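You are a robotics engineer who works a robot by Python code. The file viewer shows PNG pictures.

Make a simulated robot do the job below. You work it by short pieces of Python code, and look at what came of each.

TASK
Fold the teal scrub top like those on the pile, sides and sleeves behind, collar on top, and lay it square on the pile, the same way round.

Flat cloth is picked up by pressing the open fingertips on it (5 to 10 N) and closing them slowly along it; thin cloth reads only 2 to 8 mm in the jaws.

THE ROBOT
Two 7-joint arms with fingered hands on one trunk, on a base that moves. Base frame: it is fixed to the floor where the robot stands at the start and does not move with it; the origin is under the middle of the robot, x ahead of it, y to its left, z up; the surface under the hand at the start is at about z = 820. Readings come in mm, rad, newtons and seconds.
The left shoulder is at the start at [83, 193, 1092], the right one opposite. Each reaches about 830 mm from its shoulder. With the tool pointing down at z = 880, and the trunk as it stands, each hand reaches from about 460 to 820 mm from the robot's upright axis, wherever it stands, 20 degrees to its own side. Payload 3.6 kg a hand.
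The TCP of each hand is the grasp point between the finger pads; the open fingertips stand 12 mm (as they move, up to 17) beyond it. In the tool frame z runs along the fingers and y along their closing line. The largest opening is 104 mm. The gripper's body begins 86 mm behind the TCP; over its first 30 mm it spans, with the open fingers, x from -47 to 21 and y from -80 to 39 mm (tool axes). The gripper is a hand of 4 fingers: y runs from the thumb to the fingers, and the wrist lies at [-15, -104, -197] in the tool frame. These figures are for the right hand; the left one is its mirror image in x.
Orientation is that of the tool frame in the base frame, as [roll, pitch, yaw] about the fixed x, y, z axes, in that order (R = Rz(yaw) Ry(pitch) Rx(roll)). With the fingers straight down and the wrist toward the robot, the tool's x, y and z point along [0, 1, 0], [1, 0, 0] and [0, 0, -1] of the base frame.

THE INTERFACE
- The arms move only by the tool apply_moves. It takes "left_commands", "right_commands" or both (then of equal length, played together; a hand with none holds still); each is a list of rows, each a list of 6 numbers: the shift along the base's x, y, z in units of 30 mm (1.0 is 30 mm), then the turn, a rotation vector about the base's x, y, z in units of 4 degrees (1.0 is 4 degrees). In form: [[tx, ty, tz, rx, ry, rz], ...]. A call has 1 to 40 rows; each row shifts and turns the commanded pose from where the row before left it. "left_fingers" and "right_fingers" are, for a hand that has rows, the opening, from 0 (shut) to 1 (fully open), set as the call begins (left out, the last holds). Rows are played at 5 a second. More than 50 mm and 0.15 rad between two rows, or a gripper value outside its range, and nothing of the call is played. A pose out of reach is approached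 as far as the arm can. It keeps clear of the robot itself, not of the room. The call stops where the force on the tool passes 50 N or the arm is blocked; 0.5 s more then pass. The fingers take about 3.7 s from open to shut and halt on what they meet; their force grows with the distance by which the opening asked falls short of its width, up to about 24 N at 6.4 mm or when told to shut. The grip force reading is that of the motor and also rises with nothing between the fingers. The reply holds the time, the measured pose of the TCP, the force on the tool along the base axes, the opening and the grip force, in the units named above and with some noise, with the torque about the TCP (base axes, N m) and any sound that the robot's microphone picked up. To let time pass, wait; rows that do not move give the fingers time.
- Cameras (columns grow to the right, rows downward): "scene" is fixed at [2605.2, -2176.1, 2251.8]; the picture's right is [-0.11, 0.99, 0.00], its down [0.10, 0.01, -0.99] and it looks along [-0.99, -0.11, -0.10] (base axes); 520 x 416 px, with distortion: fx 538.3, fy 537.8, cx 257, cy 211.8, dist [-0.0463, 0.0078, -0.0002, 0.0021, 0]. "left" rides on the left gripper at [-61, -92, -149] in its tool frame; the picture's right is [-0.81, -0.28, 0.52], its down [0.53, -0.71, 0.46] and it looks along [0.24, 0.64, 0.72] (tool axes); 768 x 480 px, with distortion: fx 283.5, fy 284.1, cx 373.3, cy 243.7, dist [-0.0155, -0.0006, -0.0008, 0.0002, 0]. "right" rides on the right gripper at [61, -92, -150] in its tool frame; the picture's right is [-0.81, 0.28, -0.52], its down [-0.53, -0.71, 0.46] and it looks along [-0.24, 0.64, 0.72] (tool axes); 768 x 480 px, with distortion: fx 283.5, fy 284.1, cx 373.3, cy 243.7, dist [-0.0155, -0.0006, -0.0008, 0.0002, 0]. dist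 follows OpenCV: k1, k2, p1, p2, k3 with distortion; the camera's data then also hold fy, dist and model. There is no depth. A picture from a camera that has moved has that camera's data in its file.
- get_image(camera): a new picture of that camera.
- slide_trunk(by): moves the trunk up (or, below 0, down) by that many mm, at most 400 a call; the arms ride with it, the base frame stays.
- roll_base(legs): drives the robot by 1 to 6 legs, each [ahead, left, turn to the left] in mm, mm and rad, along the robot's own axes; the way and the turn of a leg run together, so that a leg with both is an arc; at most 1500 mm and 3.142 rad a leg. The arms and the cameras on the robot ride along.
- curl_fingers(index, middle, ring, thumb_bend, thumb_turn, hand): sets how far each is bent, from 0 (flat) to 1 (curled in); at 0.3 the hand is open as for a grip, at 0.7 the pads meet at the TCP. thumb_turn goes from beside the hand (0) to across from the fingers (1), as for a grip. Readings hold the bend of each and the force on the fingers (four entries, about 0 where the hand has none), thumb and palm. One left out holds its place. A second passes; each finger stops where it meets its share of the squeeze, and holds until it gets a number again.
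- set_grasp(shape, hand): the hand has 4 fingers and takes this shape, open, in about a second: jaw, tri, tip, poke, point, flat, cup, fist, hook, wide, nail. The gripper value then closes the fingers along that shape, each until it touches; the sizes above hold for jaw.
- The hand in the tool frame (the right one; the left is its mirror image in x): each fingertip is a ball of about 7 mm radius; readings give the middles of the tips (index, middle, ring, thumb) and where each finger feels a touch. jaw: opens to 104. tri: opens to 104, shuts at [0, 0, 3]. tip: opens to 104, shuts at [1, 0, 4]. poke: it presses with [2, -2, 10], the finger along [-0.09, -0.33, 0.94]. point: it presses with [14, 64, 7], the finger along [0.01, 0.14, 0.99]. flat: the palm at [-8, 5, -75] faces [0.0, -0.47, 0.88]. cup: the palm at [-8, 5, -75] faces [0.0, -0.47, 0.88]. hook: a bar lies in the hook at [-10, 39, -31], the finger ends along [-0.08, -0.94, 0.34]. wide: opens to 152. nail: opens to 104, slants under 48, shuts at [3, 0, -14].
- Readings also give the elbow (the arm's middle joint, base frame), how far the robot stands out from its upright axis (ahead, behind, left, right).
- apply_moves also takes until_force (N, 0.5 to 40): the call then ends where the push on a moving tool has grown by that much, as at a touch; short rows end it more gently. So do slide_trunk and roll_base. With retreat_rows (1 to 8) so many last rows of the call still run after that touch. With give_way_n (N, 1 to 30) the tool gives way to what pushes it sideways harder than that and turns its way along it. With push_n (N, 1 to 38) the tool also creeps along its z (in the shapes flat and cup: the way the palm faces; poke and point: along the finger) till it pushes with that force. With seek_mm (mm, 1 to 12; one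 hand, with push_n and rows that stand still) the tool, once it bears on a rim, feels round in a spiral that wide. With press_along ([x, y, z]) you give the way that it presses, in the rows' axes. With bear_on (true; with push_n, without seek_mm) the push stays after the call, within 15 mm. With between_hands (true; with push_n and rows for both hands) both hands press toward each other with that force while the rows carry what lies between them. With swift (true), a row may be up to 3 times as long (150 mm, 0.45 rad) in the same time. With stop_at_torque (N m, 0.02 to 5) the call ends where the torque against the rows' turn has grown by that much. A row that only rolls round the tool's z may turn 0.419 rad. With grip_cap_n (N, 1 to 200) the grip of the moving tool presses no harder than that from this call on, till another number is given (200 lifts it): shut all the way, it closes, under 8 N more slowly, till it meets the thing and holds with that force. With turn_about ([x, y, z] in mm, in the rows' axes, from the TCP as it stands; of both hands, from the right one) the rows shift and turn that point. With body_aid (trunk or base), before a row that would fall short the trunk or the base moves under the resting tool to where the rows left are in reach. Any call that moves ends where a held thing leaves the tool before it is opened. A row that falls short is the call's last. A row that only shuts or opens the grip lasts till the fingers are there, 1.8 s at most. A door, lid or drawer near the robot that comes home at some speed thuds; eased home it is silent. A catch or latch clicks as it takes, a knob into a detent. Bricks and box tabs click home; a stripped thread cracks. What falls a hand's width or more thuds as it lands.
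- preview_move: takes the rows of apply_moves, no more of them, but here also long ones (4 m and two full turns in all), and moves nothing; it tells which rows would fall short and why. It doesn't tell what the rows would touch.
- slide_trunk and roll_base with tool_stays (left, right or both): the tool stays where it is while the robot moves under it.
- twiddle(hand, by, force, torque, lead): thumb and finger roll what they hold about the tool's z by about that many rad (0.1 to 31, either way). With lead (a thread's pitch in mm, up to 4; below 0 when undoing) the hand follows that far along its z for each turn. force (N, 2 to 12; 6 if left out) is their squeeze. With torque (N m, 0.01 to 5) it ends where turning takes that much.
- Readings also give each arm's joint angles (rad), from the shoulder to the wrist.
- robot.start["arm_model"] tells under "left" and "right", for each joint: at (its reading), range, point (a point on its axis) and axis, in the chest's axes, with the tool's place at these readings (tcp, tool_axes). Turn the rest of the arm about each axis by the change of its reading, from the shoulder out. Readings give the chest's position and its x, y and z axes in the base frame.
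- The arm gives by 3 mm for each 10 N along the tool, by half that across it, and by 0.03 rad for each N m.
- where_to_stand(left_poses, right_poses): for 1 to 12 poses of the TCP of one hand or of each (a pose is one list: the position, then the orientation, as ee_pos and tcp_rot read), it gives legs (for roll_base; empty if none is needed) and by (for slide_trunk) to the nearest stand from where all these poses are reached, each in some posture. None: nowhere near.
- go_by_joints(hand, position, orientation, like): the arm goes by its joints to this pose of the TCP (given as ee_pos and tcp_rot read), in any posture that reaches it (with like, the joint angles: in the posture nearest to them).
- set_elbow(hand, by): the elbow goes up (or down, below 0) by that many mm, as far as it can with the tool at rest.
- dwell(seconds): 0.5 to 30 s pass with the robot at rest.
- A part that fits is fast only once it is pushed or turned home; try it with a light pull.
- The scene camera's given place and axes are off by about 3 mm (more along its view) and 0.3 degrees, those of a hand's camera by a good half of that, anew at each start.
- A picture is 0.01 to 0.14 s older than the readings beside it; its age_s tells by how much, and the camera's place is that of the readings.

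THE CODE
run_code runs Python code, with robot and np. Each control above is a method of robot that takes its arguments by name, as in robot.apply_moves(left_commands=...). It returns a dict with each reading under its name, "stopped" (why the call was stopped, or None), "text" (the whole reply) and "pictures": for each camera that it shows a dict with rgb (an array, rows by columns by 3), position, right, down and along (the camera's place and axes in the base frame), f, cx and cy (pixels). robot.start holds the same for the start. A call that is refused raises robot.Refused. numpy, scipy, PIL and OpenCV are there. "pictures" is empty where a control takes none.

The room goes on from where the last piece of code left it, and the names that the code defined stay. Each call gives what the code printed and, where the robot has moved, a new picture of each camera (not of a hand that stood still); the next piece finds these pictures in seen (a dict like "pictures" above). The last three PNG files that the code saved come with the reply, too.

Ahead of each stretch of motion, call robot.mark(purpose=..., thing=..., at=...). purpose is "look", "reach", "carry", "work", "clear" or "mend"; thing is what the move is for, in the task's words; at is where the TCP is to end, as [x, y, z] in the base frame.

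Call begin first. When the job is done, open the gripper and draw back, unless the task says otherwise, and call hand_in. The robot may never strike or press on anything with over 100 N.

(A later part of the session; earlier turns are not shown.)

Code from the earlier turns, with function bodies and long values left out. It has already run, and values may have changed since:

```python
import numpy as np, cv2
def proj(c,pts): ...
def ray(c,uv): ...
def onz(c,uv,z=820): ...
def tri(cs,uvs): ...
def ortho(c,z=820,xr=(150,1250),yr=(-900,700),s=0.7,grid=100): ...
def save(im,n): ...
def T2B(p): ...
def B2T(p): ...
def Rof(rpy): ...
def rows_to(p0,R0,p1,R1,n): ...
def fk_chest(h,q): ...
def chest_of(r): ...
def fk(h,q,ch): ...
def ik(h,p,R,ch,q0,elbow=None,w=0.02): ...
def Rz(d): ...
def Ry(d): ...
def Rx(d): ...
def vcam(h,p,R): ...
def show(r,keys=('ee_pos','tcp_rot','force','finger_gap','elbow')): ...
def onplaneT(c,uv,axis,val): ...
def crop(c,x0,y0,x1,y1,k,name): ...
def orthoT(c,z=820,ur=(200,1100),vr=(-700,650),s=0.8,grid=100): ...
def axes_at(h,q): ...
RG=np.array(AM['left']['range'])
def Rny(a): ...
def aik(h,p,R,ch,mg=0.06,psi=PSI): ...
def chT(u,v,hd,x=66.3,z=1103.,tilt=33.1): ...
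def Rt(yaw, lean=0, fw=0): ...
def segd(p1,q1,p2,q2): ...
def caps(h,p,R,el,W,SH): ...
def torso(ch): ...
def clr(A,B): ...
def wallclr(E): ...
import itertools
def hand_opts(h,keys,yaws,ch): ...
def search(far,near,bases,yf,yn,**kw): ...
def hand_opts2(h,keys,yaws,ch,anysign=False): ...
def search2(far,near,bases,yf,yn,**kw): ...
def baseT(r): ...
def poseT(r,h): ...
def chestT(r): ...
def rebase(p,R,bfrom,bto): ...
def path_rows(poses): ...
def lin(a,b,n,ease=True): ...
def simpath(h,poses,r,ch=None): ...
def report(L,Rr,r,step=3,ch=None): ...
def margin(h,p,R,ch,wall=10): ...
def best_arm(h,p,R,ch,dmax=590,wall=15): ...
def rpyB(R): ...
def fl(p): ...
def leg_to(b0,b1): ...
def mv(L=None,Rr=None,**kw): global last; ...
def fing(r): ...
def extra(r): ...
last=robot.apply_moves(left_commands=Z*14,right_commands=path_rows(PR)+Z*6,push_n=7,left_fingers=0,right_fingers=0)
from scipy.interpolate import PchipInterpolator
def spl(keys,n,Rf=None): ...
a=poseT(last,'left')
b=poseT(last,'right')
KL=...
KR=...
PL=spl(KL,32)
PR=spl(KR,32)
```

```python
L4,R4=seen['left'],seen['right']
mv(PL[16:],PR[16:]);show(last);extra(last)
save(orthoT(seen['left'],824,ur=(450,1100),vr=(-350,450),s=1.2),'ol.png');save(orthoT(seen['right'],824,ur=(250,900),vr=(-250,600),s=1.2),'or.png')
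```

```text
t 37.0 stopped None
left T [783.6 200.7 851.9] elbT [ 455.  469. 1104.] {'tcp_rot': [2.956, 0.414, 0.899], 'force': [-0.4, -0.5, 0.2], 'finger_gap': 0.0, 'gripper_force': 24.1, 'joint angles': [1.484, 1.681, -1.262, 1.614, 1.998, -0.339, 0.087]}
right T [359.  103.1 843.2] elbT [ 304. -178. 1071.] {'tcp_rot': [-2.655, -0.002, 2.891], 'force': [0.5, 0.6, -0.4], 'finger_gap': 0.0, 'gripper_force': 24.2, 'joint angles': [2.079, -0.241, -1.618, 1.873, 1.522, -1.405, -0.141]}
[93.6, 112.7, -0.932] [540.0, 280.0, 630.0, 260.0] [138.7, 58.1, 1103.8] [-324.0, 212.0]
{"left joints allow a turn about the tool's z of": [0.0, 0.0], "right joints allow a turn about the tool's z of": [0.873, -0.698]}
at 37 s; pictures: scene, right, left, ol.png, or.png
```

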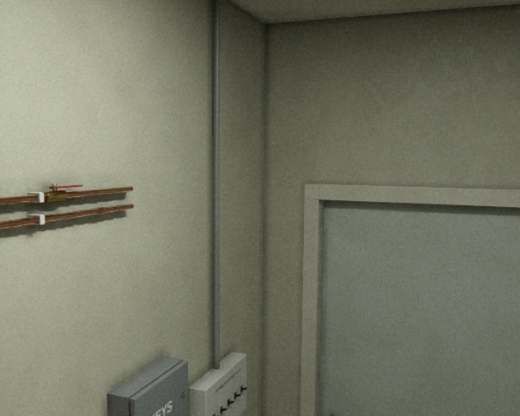

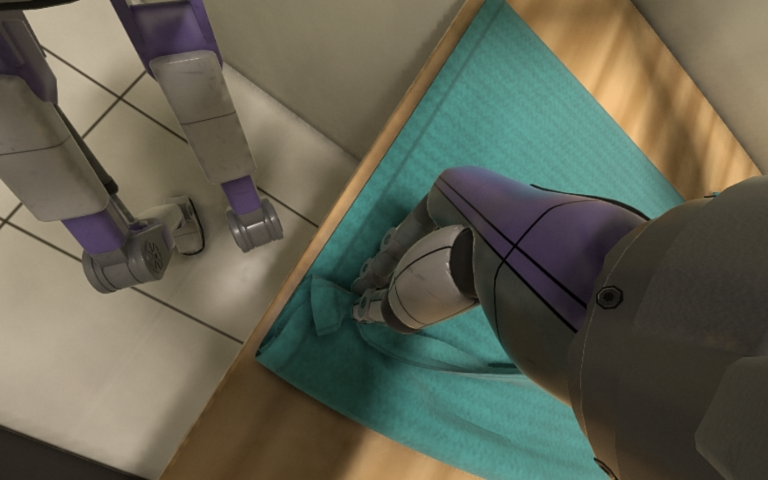

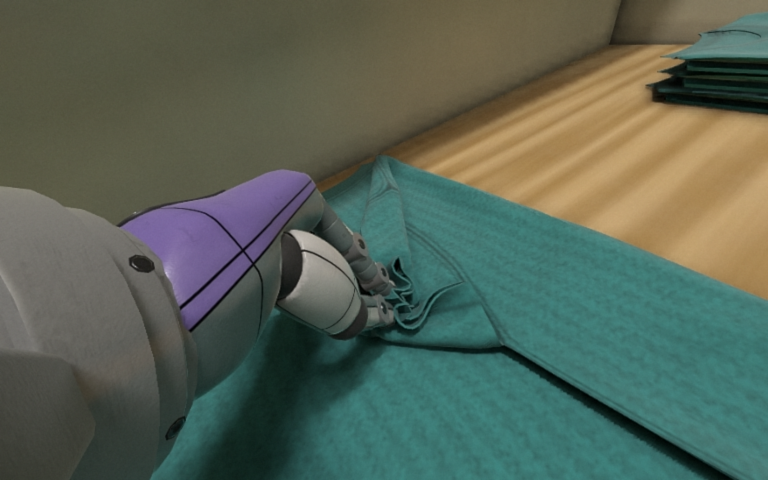

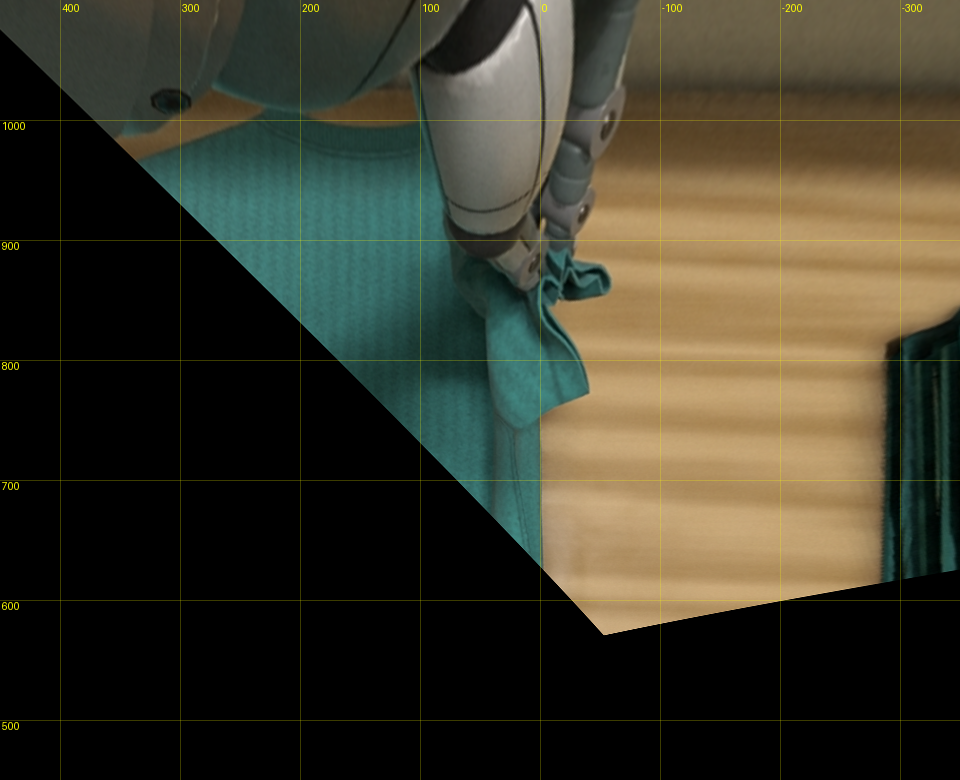

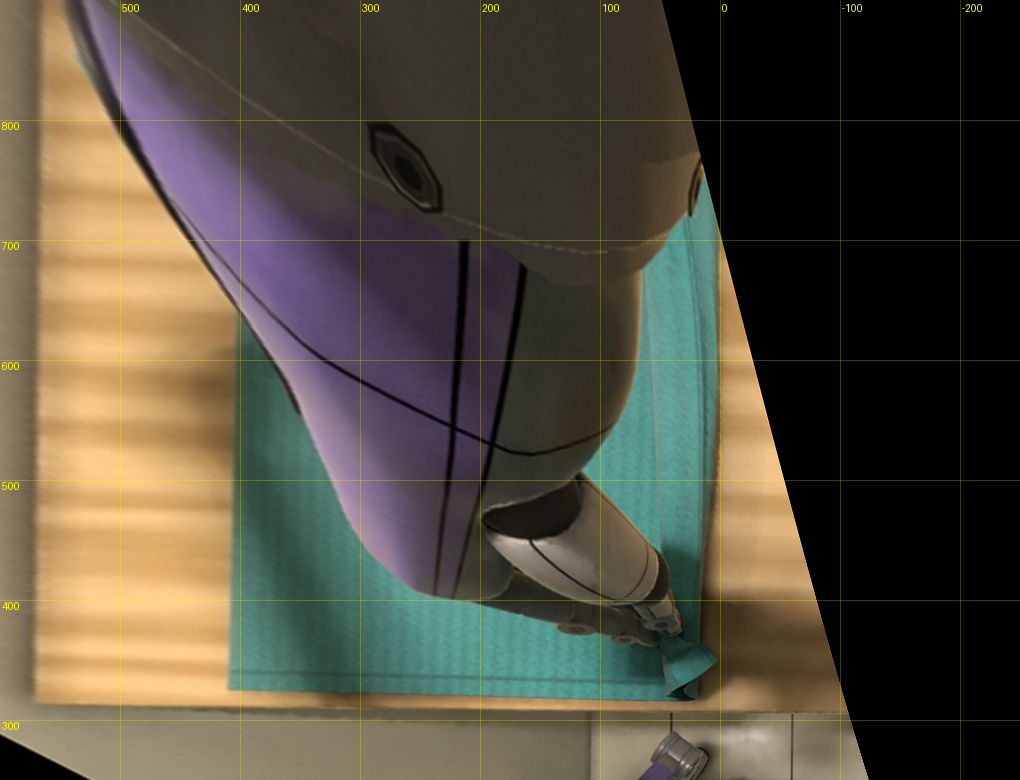

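```python
L5,R5=seen['left'],seen['right']
save(orthoT(L5,823,ur=(450,1100),vr=(-350,450),s=1.2),'ol.png');save(orthoT(R5,823,ur=(250,900),vr=(-250,600),s=1.2),'or.png')
print(onplaneT(L5,[(383,155),(500,200),(630,245),(766,298),(504,343),(735,478)],2,823).round())
print(onplaneT(R5,[(256,357),(350,420),(485,478),(503,2),(600,100),(680,195)],2,823).round())
print(last['pictures'].keys())
```

```text
[[1013.   35.  823.]
 [ 820.   30.  823.]
 [ 713.   21.  823.]
 [ 643.   20.  823.]
 [ 723.  153.  823.]
 [ 625.  135.  823.]]
[[318.  37. 823.]
 [394.  27. 823.]
 [524.  28. 823.]
 [341. 408. 823.]
 [489. 412. 823.]
 [656. 403. 823.]]
dict_keys([])
at 37 s; pictures: ol.png, or.png
```

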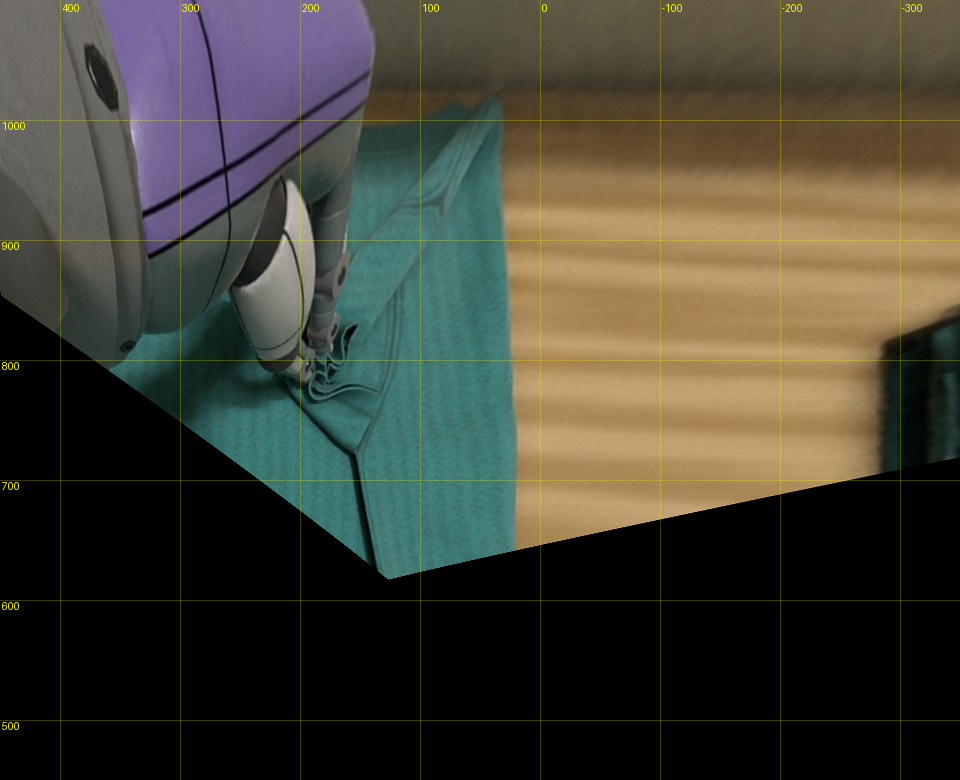

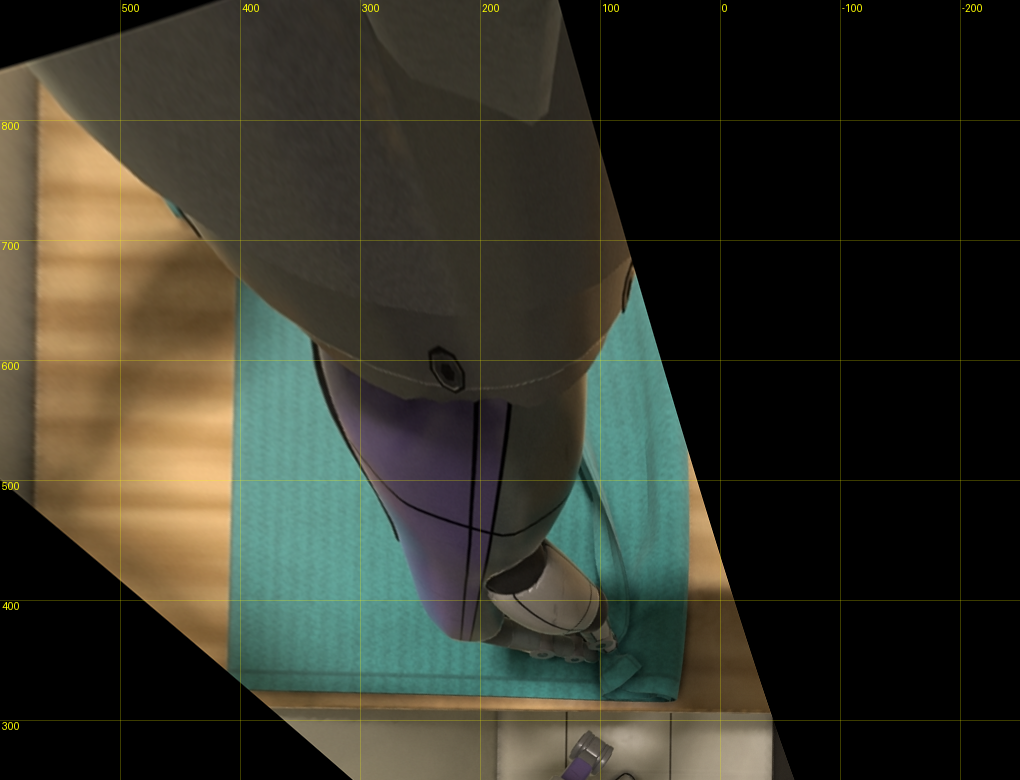

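```python
def arm_set(h,p,R,ch,mg=0.12,wall=18):
    Q,E,W,SH=aik(h,np.array(p,float),R,ch,mg=mg)
    if not len(Q): return None
    ok=(Q[:,5]<0)&(wallclr(E)>wall)&(E[:,2]>920)
    if not ok.any(): return None
    return Q[ok],E[ok],W,SH
res=[]
for b in itertools.product((50,75,100,125),(75,100,125,150,175,200),(-25,-20,-15,-10,-5,0)):
  ch=chT(*b)
  for yf in (20,31):
    for yn in (90,100):
        fk_=[(806,486,833,yf,0),(783,291,985,yf,12),(788,116,856,yf,20)];nk=[(362,395,833,yn,0),(362,291,895,yn,12),(362,223,845,yn,28)]
        A=[arm_set('left',k[:3],Rt(*k[3:]),ch) for k in fk_];B=[arm_set('right',k[:3],Rt(*k[3:]),ch) for k in nk]
        if any(x is None for x in A+B): continue
        d=max(np.linalg.norm(x[2]-x[3]) for x in A+B)
        if d>588: continue
        # left elbow as high as the wall asks, right elbow mid of its range
        Q,E,W,SH=A[0];up=E[:,2]>(W[2]+SH[2])/2;
        if not up.any(): continue
        i=np.argmax(np.where(up,E[:,1],-1e9))
        Q2,E2,W2,SH2=B[0];j=np.argmax(np.minimum(Q2-RG[:,0],RG[:,1]-Q2).min(1))
        c=clr(caps('left',np.array(fk_[0][:3],float),Rt(*fk_[0][3:]),E[i],W,SH),caps('right',np.array(nk[0][:3],float),Rt(*nk[0][3:]),E2[j],W2,SH2))
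        ct=clr(caps('right',np.array(nk[0][:3],float),Rt(*nk[0][3:]),E2[j],W2,SH2)[1:],torso(ch))
        res.append((round(c),round(ct),b,yf,yn,round(d),E[i].round().tolist(),Q[i].round(1).tolist(),Q2[j].round(2).tolist()))
for x in sorted(res,reverse=True)[:30]:print(x)
```

```text
(56, 104, (75, 150, -10), 20, 100, 580, [451.0, 479.0, 1173.0], [-0.5, 2.4, 0.3, 1.2, 1.7, -0.5, 1.0], [1.85, -0.27, -1.57, 1.67, 1.29, -1.03, 0.01])
(50, 74, (75, 200, -20), 20, 90, 571, [481.0, 472.0, 1216.0], [-0.3, 2.4, -0.1, 1.4, 1.7, -0.3, 1.3], [1.77, -0.28, -1.56, 1.79, 1.17, -1.12, 0.12])
(49, 74, (75, 200, -20), 31, 90, 587, [483.0, 474.0, 1209.0], [-0.4, 2.4, 0.0, 1.4, 1.6, -0.5, 1.5], [1.77, -0.28, -1.56, 1.79, 1.17, -1.12, 0.12])
(48, 96, (75, 150, -10), 20, 90, 580, [451.0, 479.0, 1173.0], [-0.5, 2.4, 0.3, 1.2, 1.7, -0.5, 1.0], [1.85, -0.26, -1.58, 1.74, 1.13, -1.06, 0.28])
(40, 107, (100, 100, 0), 20, 100, 570, [434.0, 474.0, 1138.0], [2.4, 0.7, -2.4, 1.0, 1.6, -0.6, 0.8], [1.85, -0.26, -1.56, 1.67, 1.18, -1.04, 0.19])
(36, 107, (100, 100, 0), 31, 100, 585, [435.0, 476.0, 1121.0], [2.3, 0.7, -2.2, 1.0, 1.4, -0.8, 1.1], [1.85, -0.26, -1.56, 1.67, 1.18, -1.04, 0.19])
(19, 64, (100, 200, -15), 20, 100, 568, [520.0, 322.0, 1204.0], [2.6, 0.0, 2.4, 1.5, -1.5, -0.3, -1.1], [1.84, -0.21, -1.59, 1.86, 1.26, -1.05, 0.05])
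(16, 65, (100, 200, -10), 20, 100, 587, [508.0, 319.0, 1188.0], [2.5, -0.1, 2.4, 1.4, -1.6, -0.4, -0.9], [1.84, -0.12, -1.58, 1.92, 1.22, -1.06, 0.12])
(15, 54, (100, 200, -15), 20, 90, 568, [520.0, 322.0, 1204.0], [2.6, 0.0, 2.4, 1.5, -1.5, -0.3, -1.1], [1.77, -0.2, -1.56, 1.92, 1.08, -1.15, 0.28])
(10, 64, (100, 200, -15), 31, 100, 585, [519.0, 298.0, 1193.0], [2.5, -0.0, 2.4, 1.4, -1.8, -0.3, -0.6], [1.84, -0.21, -1.59, 1.86, 1.26, -1.05, 0.05])
(8, 84, (75, 175, -15), 20, 90, 575, [504.0, 323.0, 1186.0], [2.5, 0.1, 2.4, 1.3, -1.8, -0.4, -0.9], [1.85, -0.27, -1.59, 1.76, 1.16, -1.06, 0.22])
(8, 74, (100, 175, -10), 20, 100, 572, [512.0, 311.0, 1185.0], [2.5, -0.0, 2.4, 1.4, -1.6, -0.4, -1.0], [1.85, -0.2, -1.58, 1.83, 1.23, -1.05, 0.11])
(8, 54, (100, 200, -15), 31, 90, 585, [519.0, 298.0, 1193.0], [2.5, -0.0, 2.4, 1.4, -1.8, -0.3, -0.6], [1.77, -0.2, -1.56, 1.92, 1.08, -1.15, 0.28])
(2, 85, (100, 150, -10), 20, 100, 559, [515.0, 304.0, 1181.0], [2.5, 0.0, 2.4, 1.3, -1.6, -0.4, -1.0], [1.85, -0.28, -1.59, 1.74, 1.23, -1.04, 0.1])
(1, 85, (100, 150, -10), 31, 100, 574, [514.0, 292.0, 1181.0], [2.5, -0.0, 2.4, 1.3, -1.9, -0.3, -0.5], [1.85, -0.28, -1.59, 1.74, 1.23, -1.04, 0.1])
(0, 98, (100, 125, -5), 20, 100, 564, [503.0, 307.0, 1169.0], [2.5, 0.0, 2.4, 1.2, -1.7, -0.5, -0.8], [1.85, -0.27, -1.58, 1.71, 1.2, -1.04, 0.15])
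(0, 78, (100, 150, -10), 20, 90, 559, [515.0, 304.0, 1181.0], [2.5, 0.0, 2.4, 1.3, -1.6, -0.4, -1.0], [1.77, -0.28, -1.56, 1.8, 1.04, -1.14, 0.33])
(-1, 98, (100, 125, -5), 31, 100, 579, [503.0, 295.0, 1168.0], [2.5, -0.0, 2.4, 1.2, -2.0, -0.4, -0.4], [1.85, -0.27, -1.58, 1.71, 1.2, -1.04, 0.15])
(-2, 78, (100, 150, -10), 31, 90, 574, [514.0, 292.0, 1181.0], [2.5, -0.0, 2.4, 1.3, -1.9, -0.3, -0.5], [1.77, -0.28, -1.56, 1.8, 1.04, -1.14, 0.33])
(-6, 110, (75, 125, -5), 20, 100, 586, [482.0, 320.0, 1150.0], [2.4, 0.1, 2.4, 1.0, -1.9, -0.5, -0.6], [1.86, -0.26, -1.56, 1.64, 1.26, -1.03, 0.06])
(-8, 104, (75, 125, -5), 20, 90, 586, [482.0, 320.0, 1150.0], [2.4, 0.1, 2.4, 1.0, -1.9, -0.5, -0.6], [1.85, -0.25, -1.57, 1.71, 1.1, -1.06, 0.33])
at 37 s; pictures: none, as the robot has not moved
```

```python
def simq(h,poses,q,ch):
    out=[]
    for p,R in poses:
        Q,E,W,SH=aik(h,np.array(p,float),R,ch,mg=0.03,psi=np.radians(np.arange(-180,180,2.)))
        if not len(Q): return None
        i=np.argmin(((Q-q)**2).sum(1));st=np.abs(Q[i]-q).max();q=Q[i];out.append((q,E[i],W,SH,st))
    return out
def score(L,Rr,ql,qr,ch):
    A=simq('left',L,ql,ch);B=simq('right',Rr,qr,ch)
    if A is None or B is None: return None
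    T=torso(ch);cs=[];ct=[]
    for i in range(0,len(L),2):
        ca=caps('left',*L[i],*A[i][1:4]);cb=caps('right',*Rr[i],*B[i][1:4]);cs.append(clr(ca,cb));ct.append(min(clr(ca[1:],T),clr(cb[1:],T)))
    mg=lambda X:float(round(min(np.minimum(x[0]-RG[:,0],RG[:,1]-x[0]).min() for x in X),2))
    return dict(arm=round(min(cs)),tor=round(min(ct)),wall=round(min(wallclr(x[1]) for x in A+B)),ml=mg(A),mr=mg(B),d=round(max(np.linalg.norm(x[2]-x[3]) for x in A+B)),step=float(round(max(x[4] for x in A[1:]+B[1:]),2))),A[-1][0],B[-1][0]
a=poseT(last,'left');b=poseT(last,'right');b0=baseT(last);ch=chestT(last)
a1=(a[0]+[0,10,45],Rt(-22,-15));b1=(b[0]+[0,25,30],Rt(90,-15))
for B2 in [(100,100,0),(85,120,-5),(100,120,-5),(75,150,-10),(90,150,-10),(75,175,-15),(110,80,0),(125,60,5),(60,200,-20)]:
  for yf,yn in((20,95),(31,95)):
    hl=(np.array([806,486,920.]),Rt(yf));hr=(np.array([362,395,885.]),Rt(yn))
    L=[a]+lin(a,a1,4)+lin(a1,rebase(*hl,B2,b0),16);Rr=[b]+lin(b,b1,4)+lin(b1,rebase(*hr,B2,b0),16)
    s1=score(L,Rr,np.array(last['left_joint angles']),np.array(last['right_joint angles']),ch)
    if s1 is None: print(B2,yf,'no1');continue
    KL=[(-1,806,486,920,yf,0),(0,806,486,833,yf,0),(0.2,795,453,870,yf,0),(0.55,785,380,932,yf,2),(1,783,293,990,yf,5),(1.45,785,208,930,yf,8),(2,788,116,852,yf,10)]
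    KR=[(-1,362,395,885,yn,0),(0,362,385,833,yn,0),(0.2,362,372,840,yn,0),(0.55,362,358,853,yn,3),(1,362,295,898,yn,14),(1.45,362,237,856,yn,28),(2,362,223,846,yn,38)]
    s2=score(spl(KL,30),spl(KR,30),s1[1],s1[2],chT(*B2))
    print(B2,yf,s1[0],'|',s2 and s2[0])
```

```text
(100, 100, 0) 20 {'arm': -21, 'tor': 41, 'wall': 27, 'ml': 0.63, 'mr': 0.14, 'd': 542, 'step': 0.39} | {'arm': -22, 'tor': 38, 'wall': 16, 'ml': 0.24, 'mr': 0.12, 'd': 555, 'step': 0.1}
(100, 100, 0) 31 {'arm': -27, 'tor': 41, 'wall': 27, 'ml': 0.56, 'mr': 0.14, 'd': 542, 'step': 0.4} | {'arm': -28, 'tor': 38, 'wall': 27, 'ml': 0.15, 'mr': 0.12, 'd': 569, 'step': 0.1}
(85, 120, -5) 20 {'arm': -16, 'tor': 41, 'wall': 27, 'ml': 0.62, 'mr': 0.12, 'd': 537, 'step': 0.25} | {'arm': -17, 'tor': 48, 'wall': 5, 'ml': 0.23, 'mr': 0.12, 'd': 559, 'step': 0.1}
(85, 120, -5) 31 {'arm': -22, 'tor': 41, 'wall': 27, 'ml': 0.54, 'mr': 0.12, 'd': 538, 'step': 0.24} | {'arm': -23, 'tor': 48, 'wall': 15, 'ml': 0.15, 'mr': 0.12, 'd': 573, 'step': 0.1}
(100, 120, -5) 20 {'arm': -11, 'tor': 41, 'wall': 27, 'ml': 0.61, 'mr': 0.11, 'd': 523, 'step': 0.26} | {'arm': -13, 'tor': 34, 'wall': -11, 'ml': 0.2, 'mr': 0.1, 'd': 545, 'step': 0.1}
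(100, 120, -5) 31 {'arm': -17, 'tor': 41, 'wall': 27, 'ml': 0.52, 'mr': 0.11, 'd': 523, 'step': 0.2} | {'arm': -18, 'tor': 34, 'wall': -2, 'ml': 0.12, 'mr': 0.1, 'd': 560, 'step': 0.1}
(75, 150, -10) 20 {'arm': -6, 'tor': 41, 'wall': 27, 'ml': 0.58, 'mr': 0.13, 'd': 526, 'step': 0.66} | {'arm': -8, 'tor': 55, 'wall': -16, 'ml': 0.21, 'mr': 0.12, 'd': 563, 'step': 0.12}
(75, 150, -10) 31 {'arm': -15, 'tor': 41, 'wall': 27, 'ml': 0.48, 'mr': 0.13, 'd': 527, 'step': 0.61} | {'arm': -16, 'tor': 55, 'wall': -2, 'ml': 0.11, 'mr': 0.12, 'd': 578, 'step': 0.12}
(90, 150, -10) 20 {'arm': -5, 'tor': 41, 'wall': 27, 'ml': 0.55, 'mr': 0.12, 'd': 511, 'step': 0.41} | {'arm': -5, 'tor': 41, 'wall': -29, 'ml': 0.15, 'mr': 0.12, 'd': 550, 'step': 0.15}
(90, 150, -10) 31 {'arm': -7, 'tor': 41, 'wall': 27, 'ml': 0.48, 'mr': 0.12, 'd': 512, 'step': 0.47} | {'arm': -8, 'tor': 41, 'wall': -22, 'ml': 0.09, 'mr': 0.12, 'd': 565, 'step': 0.15}
(75, 175, -15) 20 {'arm': 24, 'tor': 41, 'wall': 27, 'ml': 0.68, 'mr': 0.12, 'd': 508, 'step': 0.14} | {'arm': 23, 'tor': 52, 'wall': -57, 'ml': 0.24, 'mr': 0.11, 'd': 557, 'step': 0.14}
(75, 175, -15) 31 {'arm': 18, 'tor': 41, 'wall': 27, 'ml': 0.58, 'mr': 0.12, 'd': 509, 'step': 0.14} | {'arm': 17, 'tor': 52, 'wall': -47, 'ml': 0.16, 'mr': 0.11, 'd': 572, 'step': 0.14}
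(110, 80, 0) 20 {'arm': -29, 'tor': 41, 'wall': 27, 'ml': 0.65, 'mr': 0.07, 'd': 539, 'step': 0.31} | {'arm': -31, 'tor': 32, 'wall': 22, 'ml': 0.23, 'mr': 0.06, 'd': 548, 'step': 0.1}
(110, 80, 0) 31 {'arm': -35, 'tor': 41, 'wall': 27, 'ml': 0.58, 'mr': 0.07, 'd': 539, 'step': 0.31} | {'arm': -36, 'tor': 32, 'wall': 30, 'ml': 0.15, 'mr': 0.06, 'd': 551, 'step': 0.1}
(125, 60, 5) 20 {'arm': -11, 'tor': 41, 'wall': 27, 'ml': 0.83, 'mr': 0.08, 'd': 546, 'step': 0.37} | {'arm': -14, 'tor': 28, 'wall': 16, 'ml': 0.39, 'mr': 0.08, 'd': 555, 'step': 0.11}
(125, 60, 5) 31 {'arm': -17, 'tor': 41, 'wall': 27, 'ml': 0.74, 'mr': 0.08, 'd': 545, 'step': 0.33} | {'arm': -20, 'tor': 28, 'wall': 24, 'ml': 0.29, 'mr': 0.08, 'd': 554, 'step': 0.1}
(60, 200, -20) 20 {'arm': 11, 'tor': 41, 'wall': 27, 'ml': 0.54, 'mr': 0.11, 'd': 506, 'step': 1.06} | {'arm': 10, 'tor': 65, 'wall': -52, 'ml': 0.12, 'mr': 0.1, 'd': 565, 'step': 0.14}
(60, 200, -20) 31 {'arm': 3, 'tor': 41, 'wall': 27, 'ml': 0.43, 'mr': 0.11, 'd': 508, 'step': 1.16} | {'arm': 3, 'tor': 65, 'wall': -37, 'ml': 0.03, 'mr': 0.1, 'd': 580, 'step': 0.14}
at 37 s; pictures: none, as the robot has not moved
```

```python
a=poseT(last,'left');b=poseT(last,'right')
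PL=spl([(0,*a[0],-22,-26),(0.6,784,203,856,-22,-24),(1,784,205,872,-22,-15)],10);PR=spl([(0,*b[0],90,-28),(0.6,359,122,846,90,-22),(1,359,145,852,90,-10)],10);PL[0]=a;PR[0]=b
robot.mark(purpose='clear',thing='right side of the scrub top',at=fl(T2B(PL[-1][0]+[0,0,80])))
mv(PL,PR,left_fingers=0.45,right_fingers=0.43);show(last)
last=robot.slide_trunk(by=80);show(last);print(chestT(last),baseT(last))
```

```text
t 39.9 stopped None
left T [783.6 204.5 872.7] elbT [ 458.  467. 1107.] {'tcp_rot': [3.043, 0.248, 0.93], 'force': [0.0, 0.0, -0.3], 'finger_gap': 46.8, 'gripper_force': 0.0, 'joint angles': [1.475, 1.672, -1.1, 1.67, 1.559, -0.59, 0.435]}
right T [359.  144.3 851.8] elbT [ 291. -199. 1035.] {'tcp_rot': [-2.96, 0.003, 2.898], 'force': [0.3, -0.1, -0.1], 'finger_gap': 44.2, 'gripper_force': 0.0, 'joint angles': [1.953, -0.159, -1.543, 1.922, 1.496, -1.236, -0.202]}
[93.6, 112.7, -0.932] [560.0, 280.0, 600.0, 260.0] [138.8, 58.2, 1103.8] [-324.0, 212.0]
t 41.4 stopped None
left T [784.2 204.4 950.8] elbT [ 458.  467. 1186.] {'tcp_rot': [3.041, 0.248, 0.93], 'force': [0.1, 0.1, 0.0], 'finger_gap': 46.8, 'gripper_force': 0.1, 'joint angles': [0.977, 1.646, -0.7, 1.627, 1.574, -0.583, 0.429]}
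right T [359.1 144.6 930.7] elbT [ 270. -180. 1063.] {'tcp_rot': [-2.962, 0.002, 2.898], 'force': [-0.4, 0.9, 0.2], 'finger_gap': 44.2, 'gripper_force': 0.0, 'joint angles': [1.677, -0.162, -1.414, 1.892, 1.395, -1.436, -0.272]}
[93.6, 112.7, -0.932] [560.0, 260.0, 600.0, 260.0] [130.6, 69.4, 1180.3] [-404.0, 132.0]
(array([ 109.9312423 ,   98.93352297, 1180.3       ]), array([[ 6.81897394e-01,  6.35883147e-01,  3.61432436e-01],
       [-5.61925684e-01,  7.71758585e-01, -2.97601620e-01],
       [-4.68200000e-01, -1.00000000e-04,  8.83600000e-01]])) [ 63.55508235 131.99621778 -39.39966651]
at 41 s; pictures: scene, right, left
```

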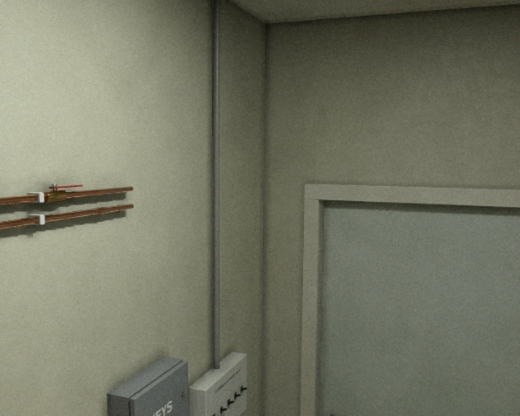

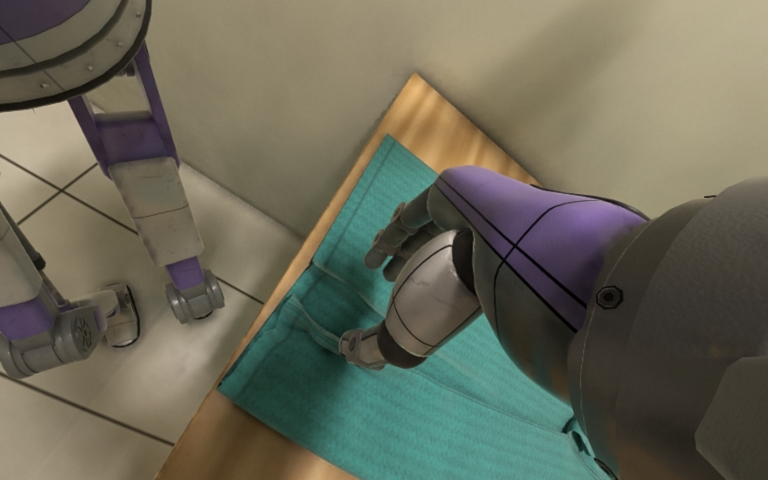

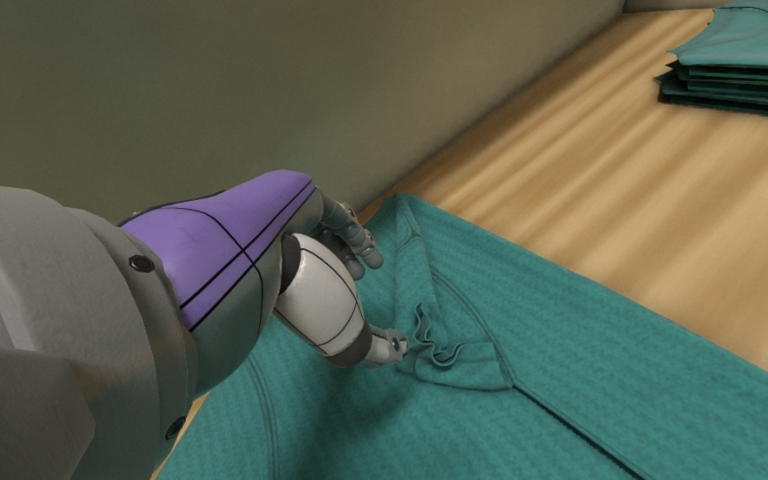

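```python
L6,R6=seen['left'],seen['right']
save(orthoT(L6,823,ur=(450,1100),vr=(-350,450),s=1.2),'ol.png');save(orthoT(R6,823,ur=(250,900),vr=(-250,600),s=1.2),'or.png')
crop(R6,200,220,440,440,4,'z.png')
def chpar(r):
    c,C=chestT(r);b=baseT(r);return dict(x=float((Rz(-b[2])@(c-[b[0],b[1],0]))[0]),z=float(c[2]),tilt=float(np.degrees(np.arcsin(-C[2,0]))))
CP=chpar(last);print(CP)
a=poseT(last,'left');b=poseT(last,'right');b0=baseT(last);ch=chestT(last)
for B2 in [(100,100,0),(115,100,0),(100,120,-5),(115,120,-5),(90,150,-10),(105,150,-10),(90,175,-15),(130,80,0),(140,60,5)]:
  for yf,yn in((20,95),(31,95)):
    hl=(np.array([806,486,920.]),Rt(yf));hr=(np.array([362,395,885.]),Rt(yn))
    L=[a]+lin(a,rebase(*hl,B2,b0),16);Rr=[b]+lin(b,rebase(*hr,B2,b0),16)
    s1=score(L,Rr,np.array(last['left_joint angles']),np.array(last['right_joint angles']),ch)
    if s1 is None: print(B2,yf,'no1');continue
    KL=[(-1,806,486,920,yf,0),(0,806,486,833,yf,0),(0.2,795,453,870,yf,0),(0.55,785,380,932,yf,2),(1,783,293,990,yf,5),(1.45,785,208,930,yf,8),(2,788,116,852,yf,10)]
    KR=[(-1,362,395,885,yn,0),(0,362,385,833,yn,0),(0.2,362,372,840,yn,0),(0.55,362,358,853,yn,3),(1,362,295,898,yn,14),(1.45,362,237,856,yn,28),(2,362,223,846,yn,38)]
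    s2=score(spl(KL,30),spl(KR,30),s1[1],s1[2],chT(*B2,**CP))
    print(B2,yf,s1[0],'|',s2 and s2[0])
```

```text
{'x': 56.82233967720621, 'z': 1180.3, 'tilt': 27.917517942984674}
(100, 100, 0) 20 {'arm': 10, 'tor': 58, 'wall': 32, 'ml': 0.78, 'mr': 0.17, 'd': 557, 'step': 0.32} | {'arm': 8, 'tor': 81, 'wall': 30, 'ml': 0.33, 'mr': 0.16, 'd': 575, 'step': 0.14}
(100, 100, 0) 31 {'arm': 4, 'tor': 58, 'wall': 32, 'ml': 0.72, 'mr': 0.17, 'd': 557, 'step': 0.34} | {'arm': 2, 'tor': 81, 'wall': 39, 'ml': 0.22, 'mr': 0.16, 'd': 589, 'step': 0.14}
(115, 100, 0) 20 {'arm': 11, 'tor': 58, 'wall': 32, 'ml': 0.76, 'mr': 0.16, 'd': 542, 'step': 0.24} | {'arm': 9, 'tor': 67, 'wall': 18, 'ml': 0.32, 'mr': 0.15, 'd': 562, 'step': 0.13}
(115, 100, 0) 31 {'arm': 3, 'tor': 58, 'wall': 32, 'ml': 0.67, 'mr': 0.16, 'd': 542, 'step': 0.26} | {'arm': 1, 'tor': 67, 'wall': 29, 'ml': 0.22, 'mr': 0.15, 'd': 576, 'step': 0.12}
(100, 120, -5) 20 {'arm': 15, 'tor': 58, 'wall': 32, 'ml': 0.73, 'mr': 0.14, 'd': 537, 'step': 0.51} | {'arm': 13, 'tor': 76, 'wall': 10, 'ml': 0.29, 'mr': 0.13, 'd': 566, 'step': 0.21}
(100, 120, -5) 31 {'arm': 60, 'tor': 58, 'wall': 32, 'ml': 0.09, 'mr': 0.14, 'd': 537, 'step': 0.5} | {'arm': 37, 'tor': 76, 'wall': 33, 'ml': 0.03, 'mr': 0.13, 'd': 580, 'step': 2.56}
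(115, 120, -5) 20 {'arm': 41, 'tor': 58, 'wall': 32, 'ml': 0.85, 'mr': 0.14, 'd': 523, 'step': 0.34} | {'arm': 39, 'tor': 63, 'wall': -26, 'ml': 0.36, 'mr': 0.13, 'd': 553, 'step': 0.13}
(115, 120, -5) 31 {'arm': 36, 'tor': 58, 'wall': 32, 'ml': 0.75, 'mr': 0.14, 'd': 523, 'step': 0.33} | {'arm': 34, 'tor': 63, 'wall': -17, 'ml': 0.28, 'mr': 0.13, 'd': 567, 'step': 0.13}
(90, 150, -10) 20 {'arm': 31, 'tor': 58, 'wall': 32, 'ml': 0.71, 'mr': 0.16, 'd': 525, 'step': 0.34} | {'arm': 29, 'tor': 83, 'wall': -16, 'ml': 0.27, 'mr': 0.15, 'd': 570, 'step': 0.14}
(90, 150, -10) 31 {'arm': 25, 'tor': 58, 'wall': 32, 'ml': 0.63, 'mr': 0.16, 'd': 526, 'step': 0.33} | {'arm': 23, 'tor': 83, 'wall': -6, 'ml': 0.19, 'mr': 0.15, 'd': 585, 'step': 0.14}
(105, 150, -10) 20 {'arm': 34, 'tor': 58, 'wall': 32, 'ml': 0.69, 'mr': 0.15, 'd': 511, 'step': 0.23} | {'arm': 32, 'tor': 70, 'wall': -28, 'ml': 0.21, 'mr': 0.14, 'd': 558, 'step': 0.16}
(105, 150, -10) 31 {'arm': 28, 'tor': 58, 'wall': 32, 'ml': 0.6, 'mr': 0.15, 'd': 512, 'step': 0.22} | {'arm': 26, 'tor': 70, 'wall': -19, 'ml': 0.13, 'mr': 0.14, 'd': 573, 'step': 0.16}
(90, 175, -15) 20 {'arm': 44, 'tor': 58, 'wall': 32, 'ml': 0.69, 'mr': 0.15, 'd': 507, 'step': 0.2} | {'arm': 42, 'tor': 81, 'wall': -42, 'ml': 0.2, 'mr': 0.14, 'd': 565, 'step': 0.17}
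(90, 175, -15) 31 {'arm': 36, 'tor': 58, 'wall': 32, 'ml': 0.58, 'mr': 0.15, 'd': 508, 'step': 0.2} | {'arm': 35, 'tor': 81, 'wall': -30, 'ml': 0.11, 'mr': 0.14, 'd': 580, 'step': 0.17}
(130, 80, 0) 20 {'arm': -1, 'tor': 58, 'wall': 32, 'ml': 0.75, 'mr': 0.09, 'd': 535, 'step': 0.45} | {'arm': -3, 'tor': 58, 'wall': 24, 'ml': 0.29, 'mr': 0.07, 'd': 552, 'step': 0.12}
(130, 80, 0) 31 {'arm': -9, 'tor': 58, 'wall': 32, 'ml': 0.67, 'mr': 0.09, 'd': 534, 'step': 0.47} | {'arm': -11, 'tor': 58, 'wall': 35, 'ml': 0.19, 'mr': 0.07, 'd': 554, 'step': 0.12}
(140, 60, 5) 20 {'arm': -7, 'tor': 58, 'wall': 32, 'ml': 0.78, 'mr': 0.1, 'd': 547, 'step': 0.17} | {'arm': -9, 'tor': 57, 'wall': 41, 'ml': 0.32, 'mr': 0.09, 'd': 563, 'step': 0.14}
(140, 60, 5) 31 {'arm': -15, 'tor': 58, 'wall': 32, 'ml': 0.7, 'mr': 0.1, 'd': 546, 'step': 0.16} | {'arm': -17, 'tor': 57, 'wall': 51, 'ml': 0.22, 'mr': 0.09, 'd': 562, 'step': 0.13}
at 41 s; pictures: ol.png, or.png, z.png
```

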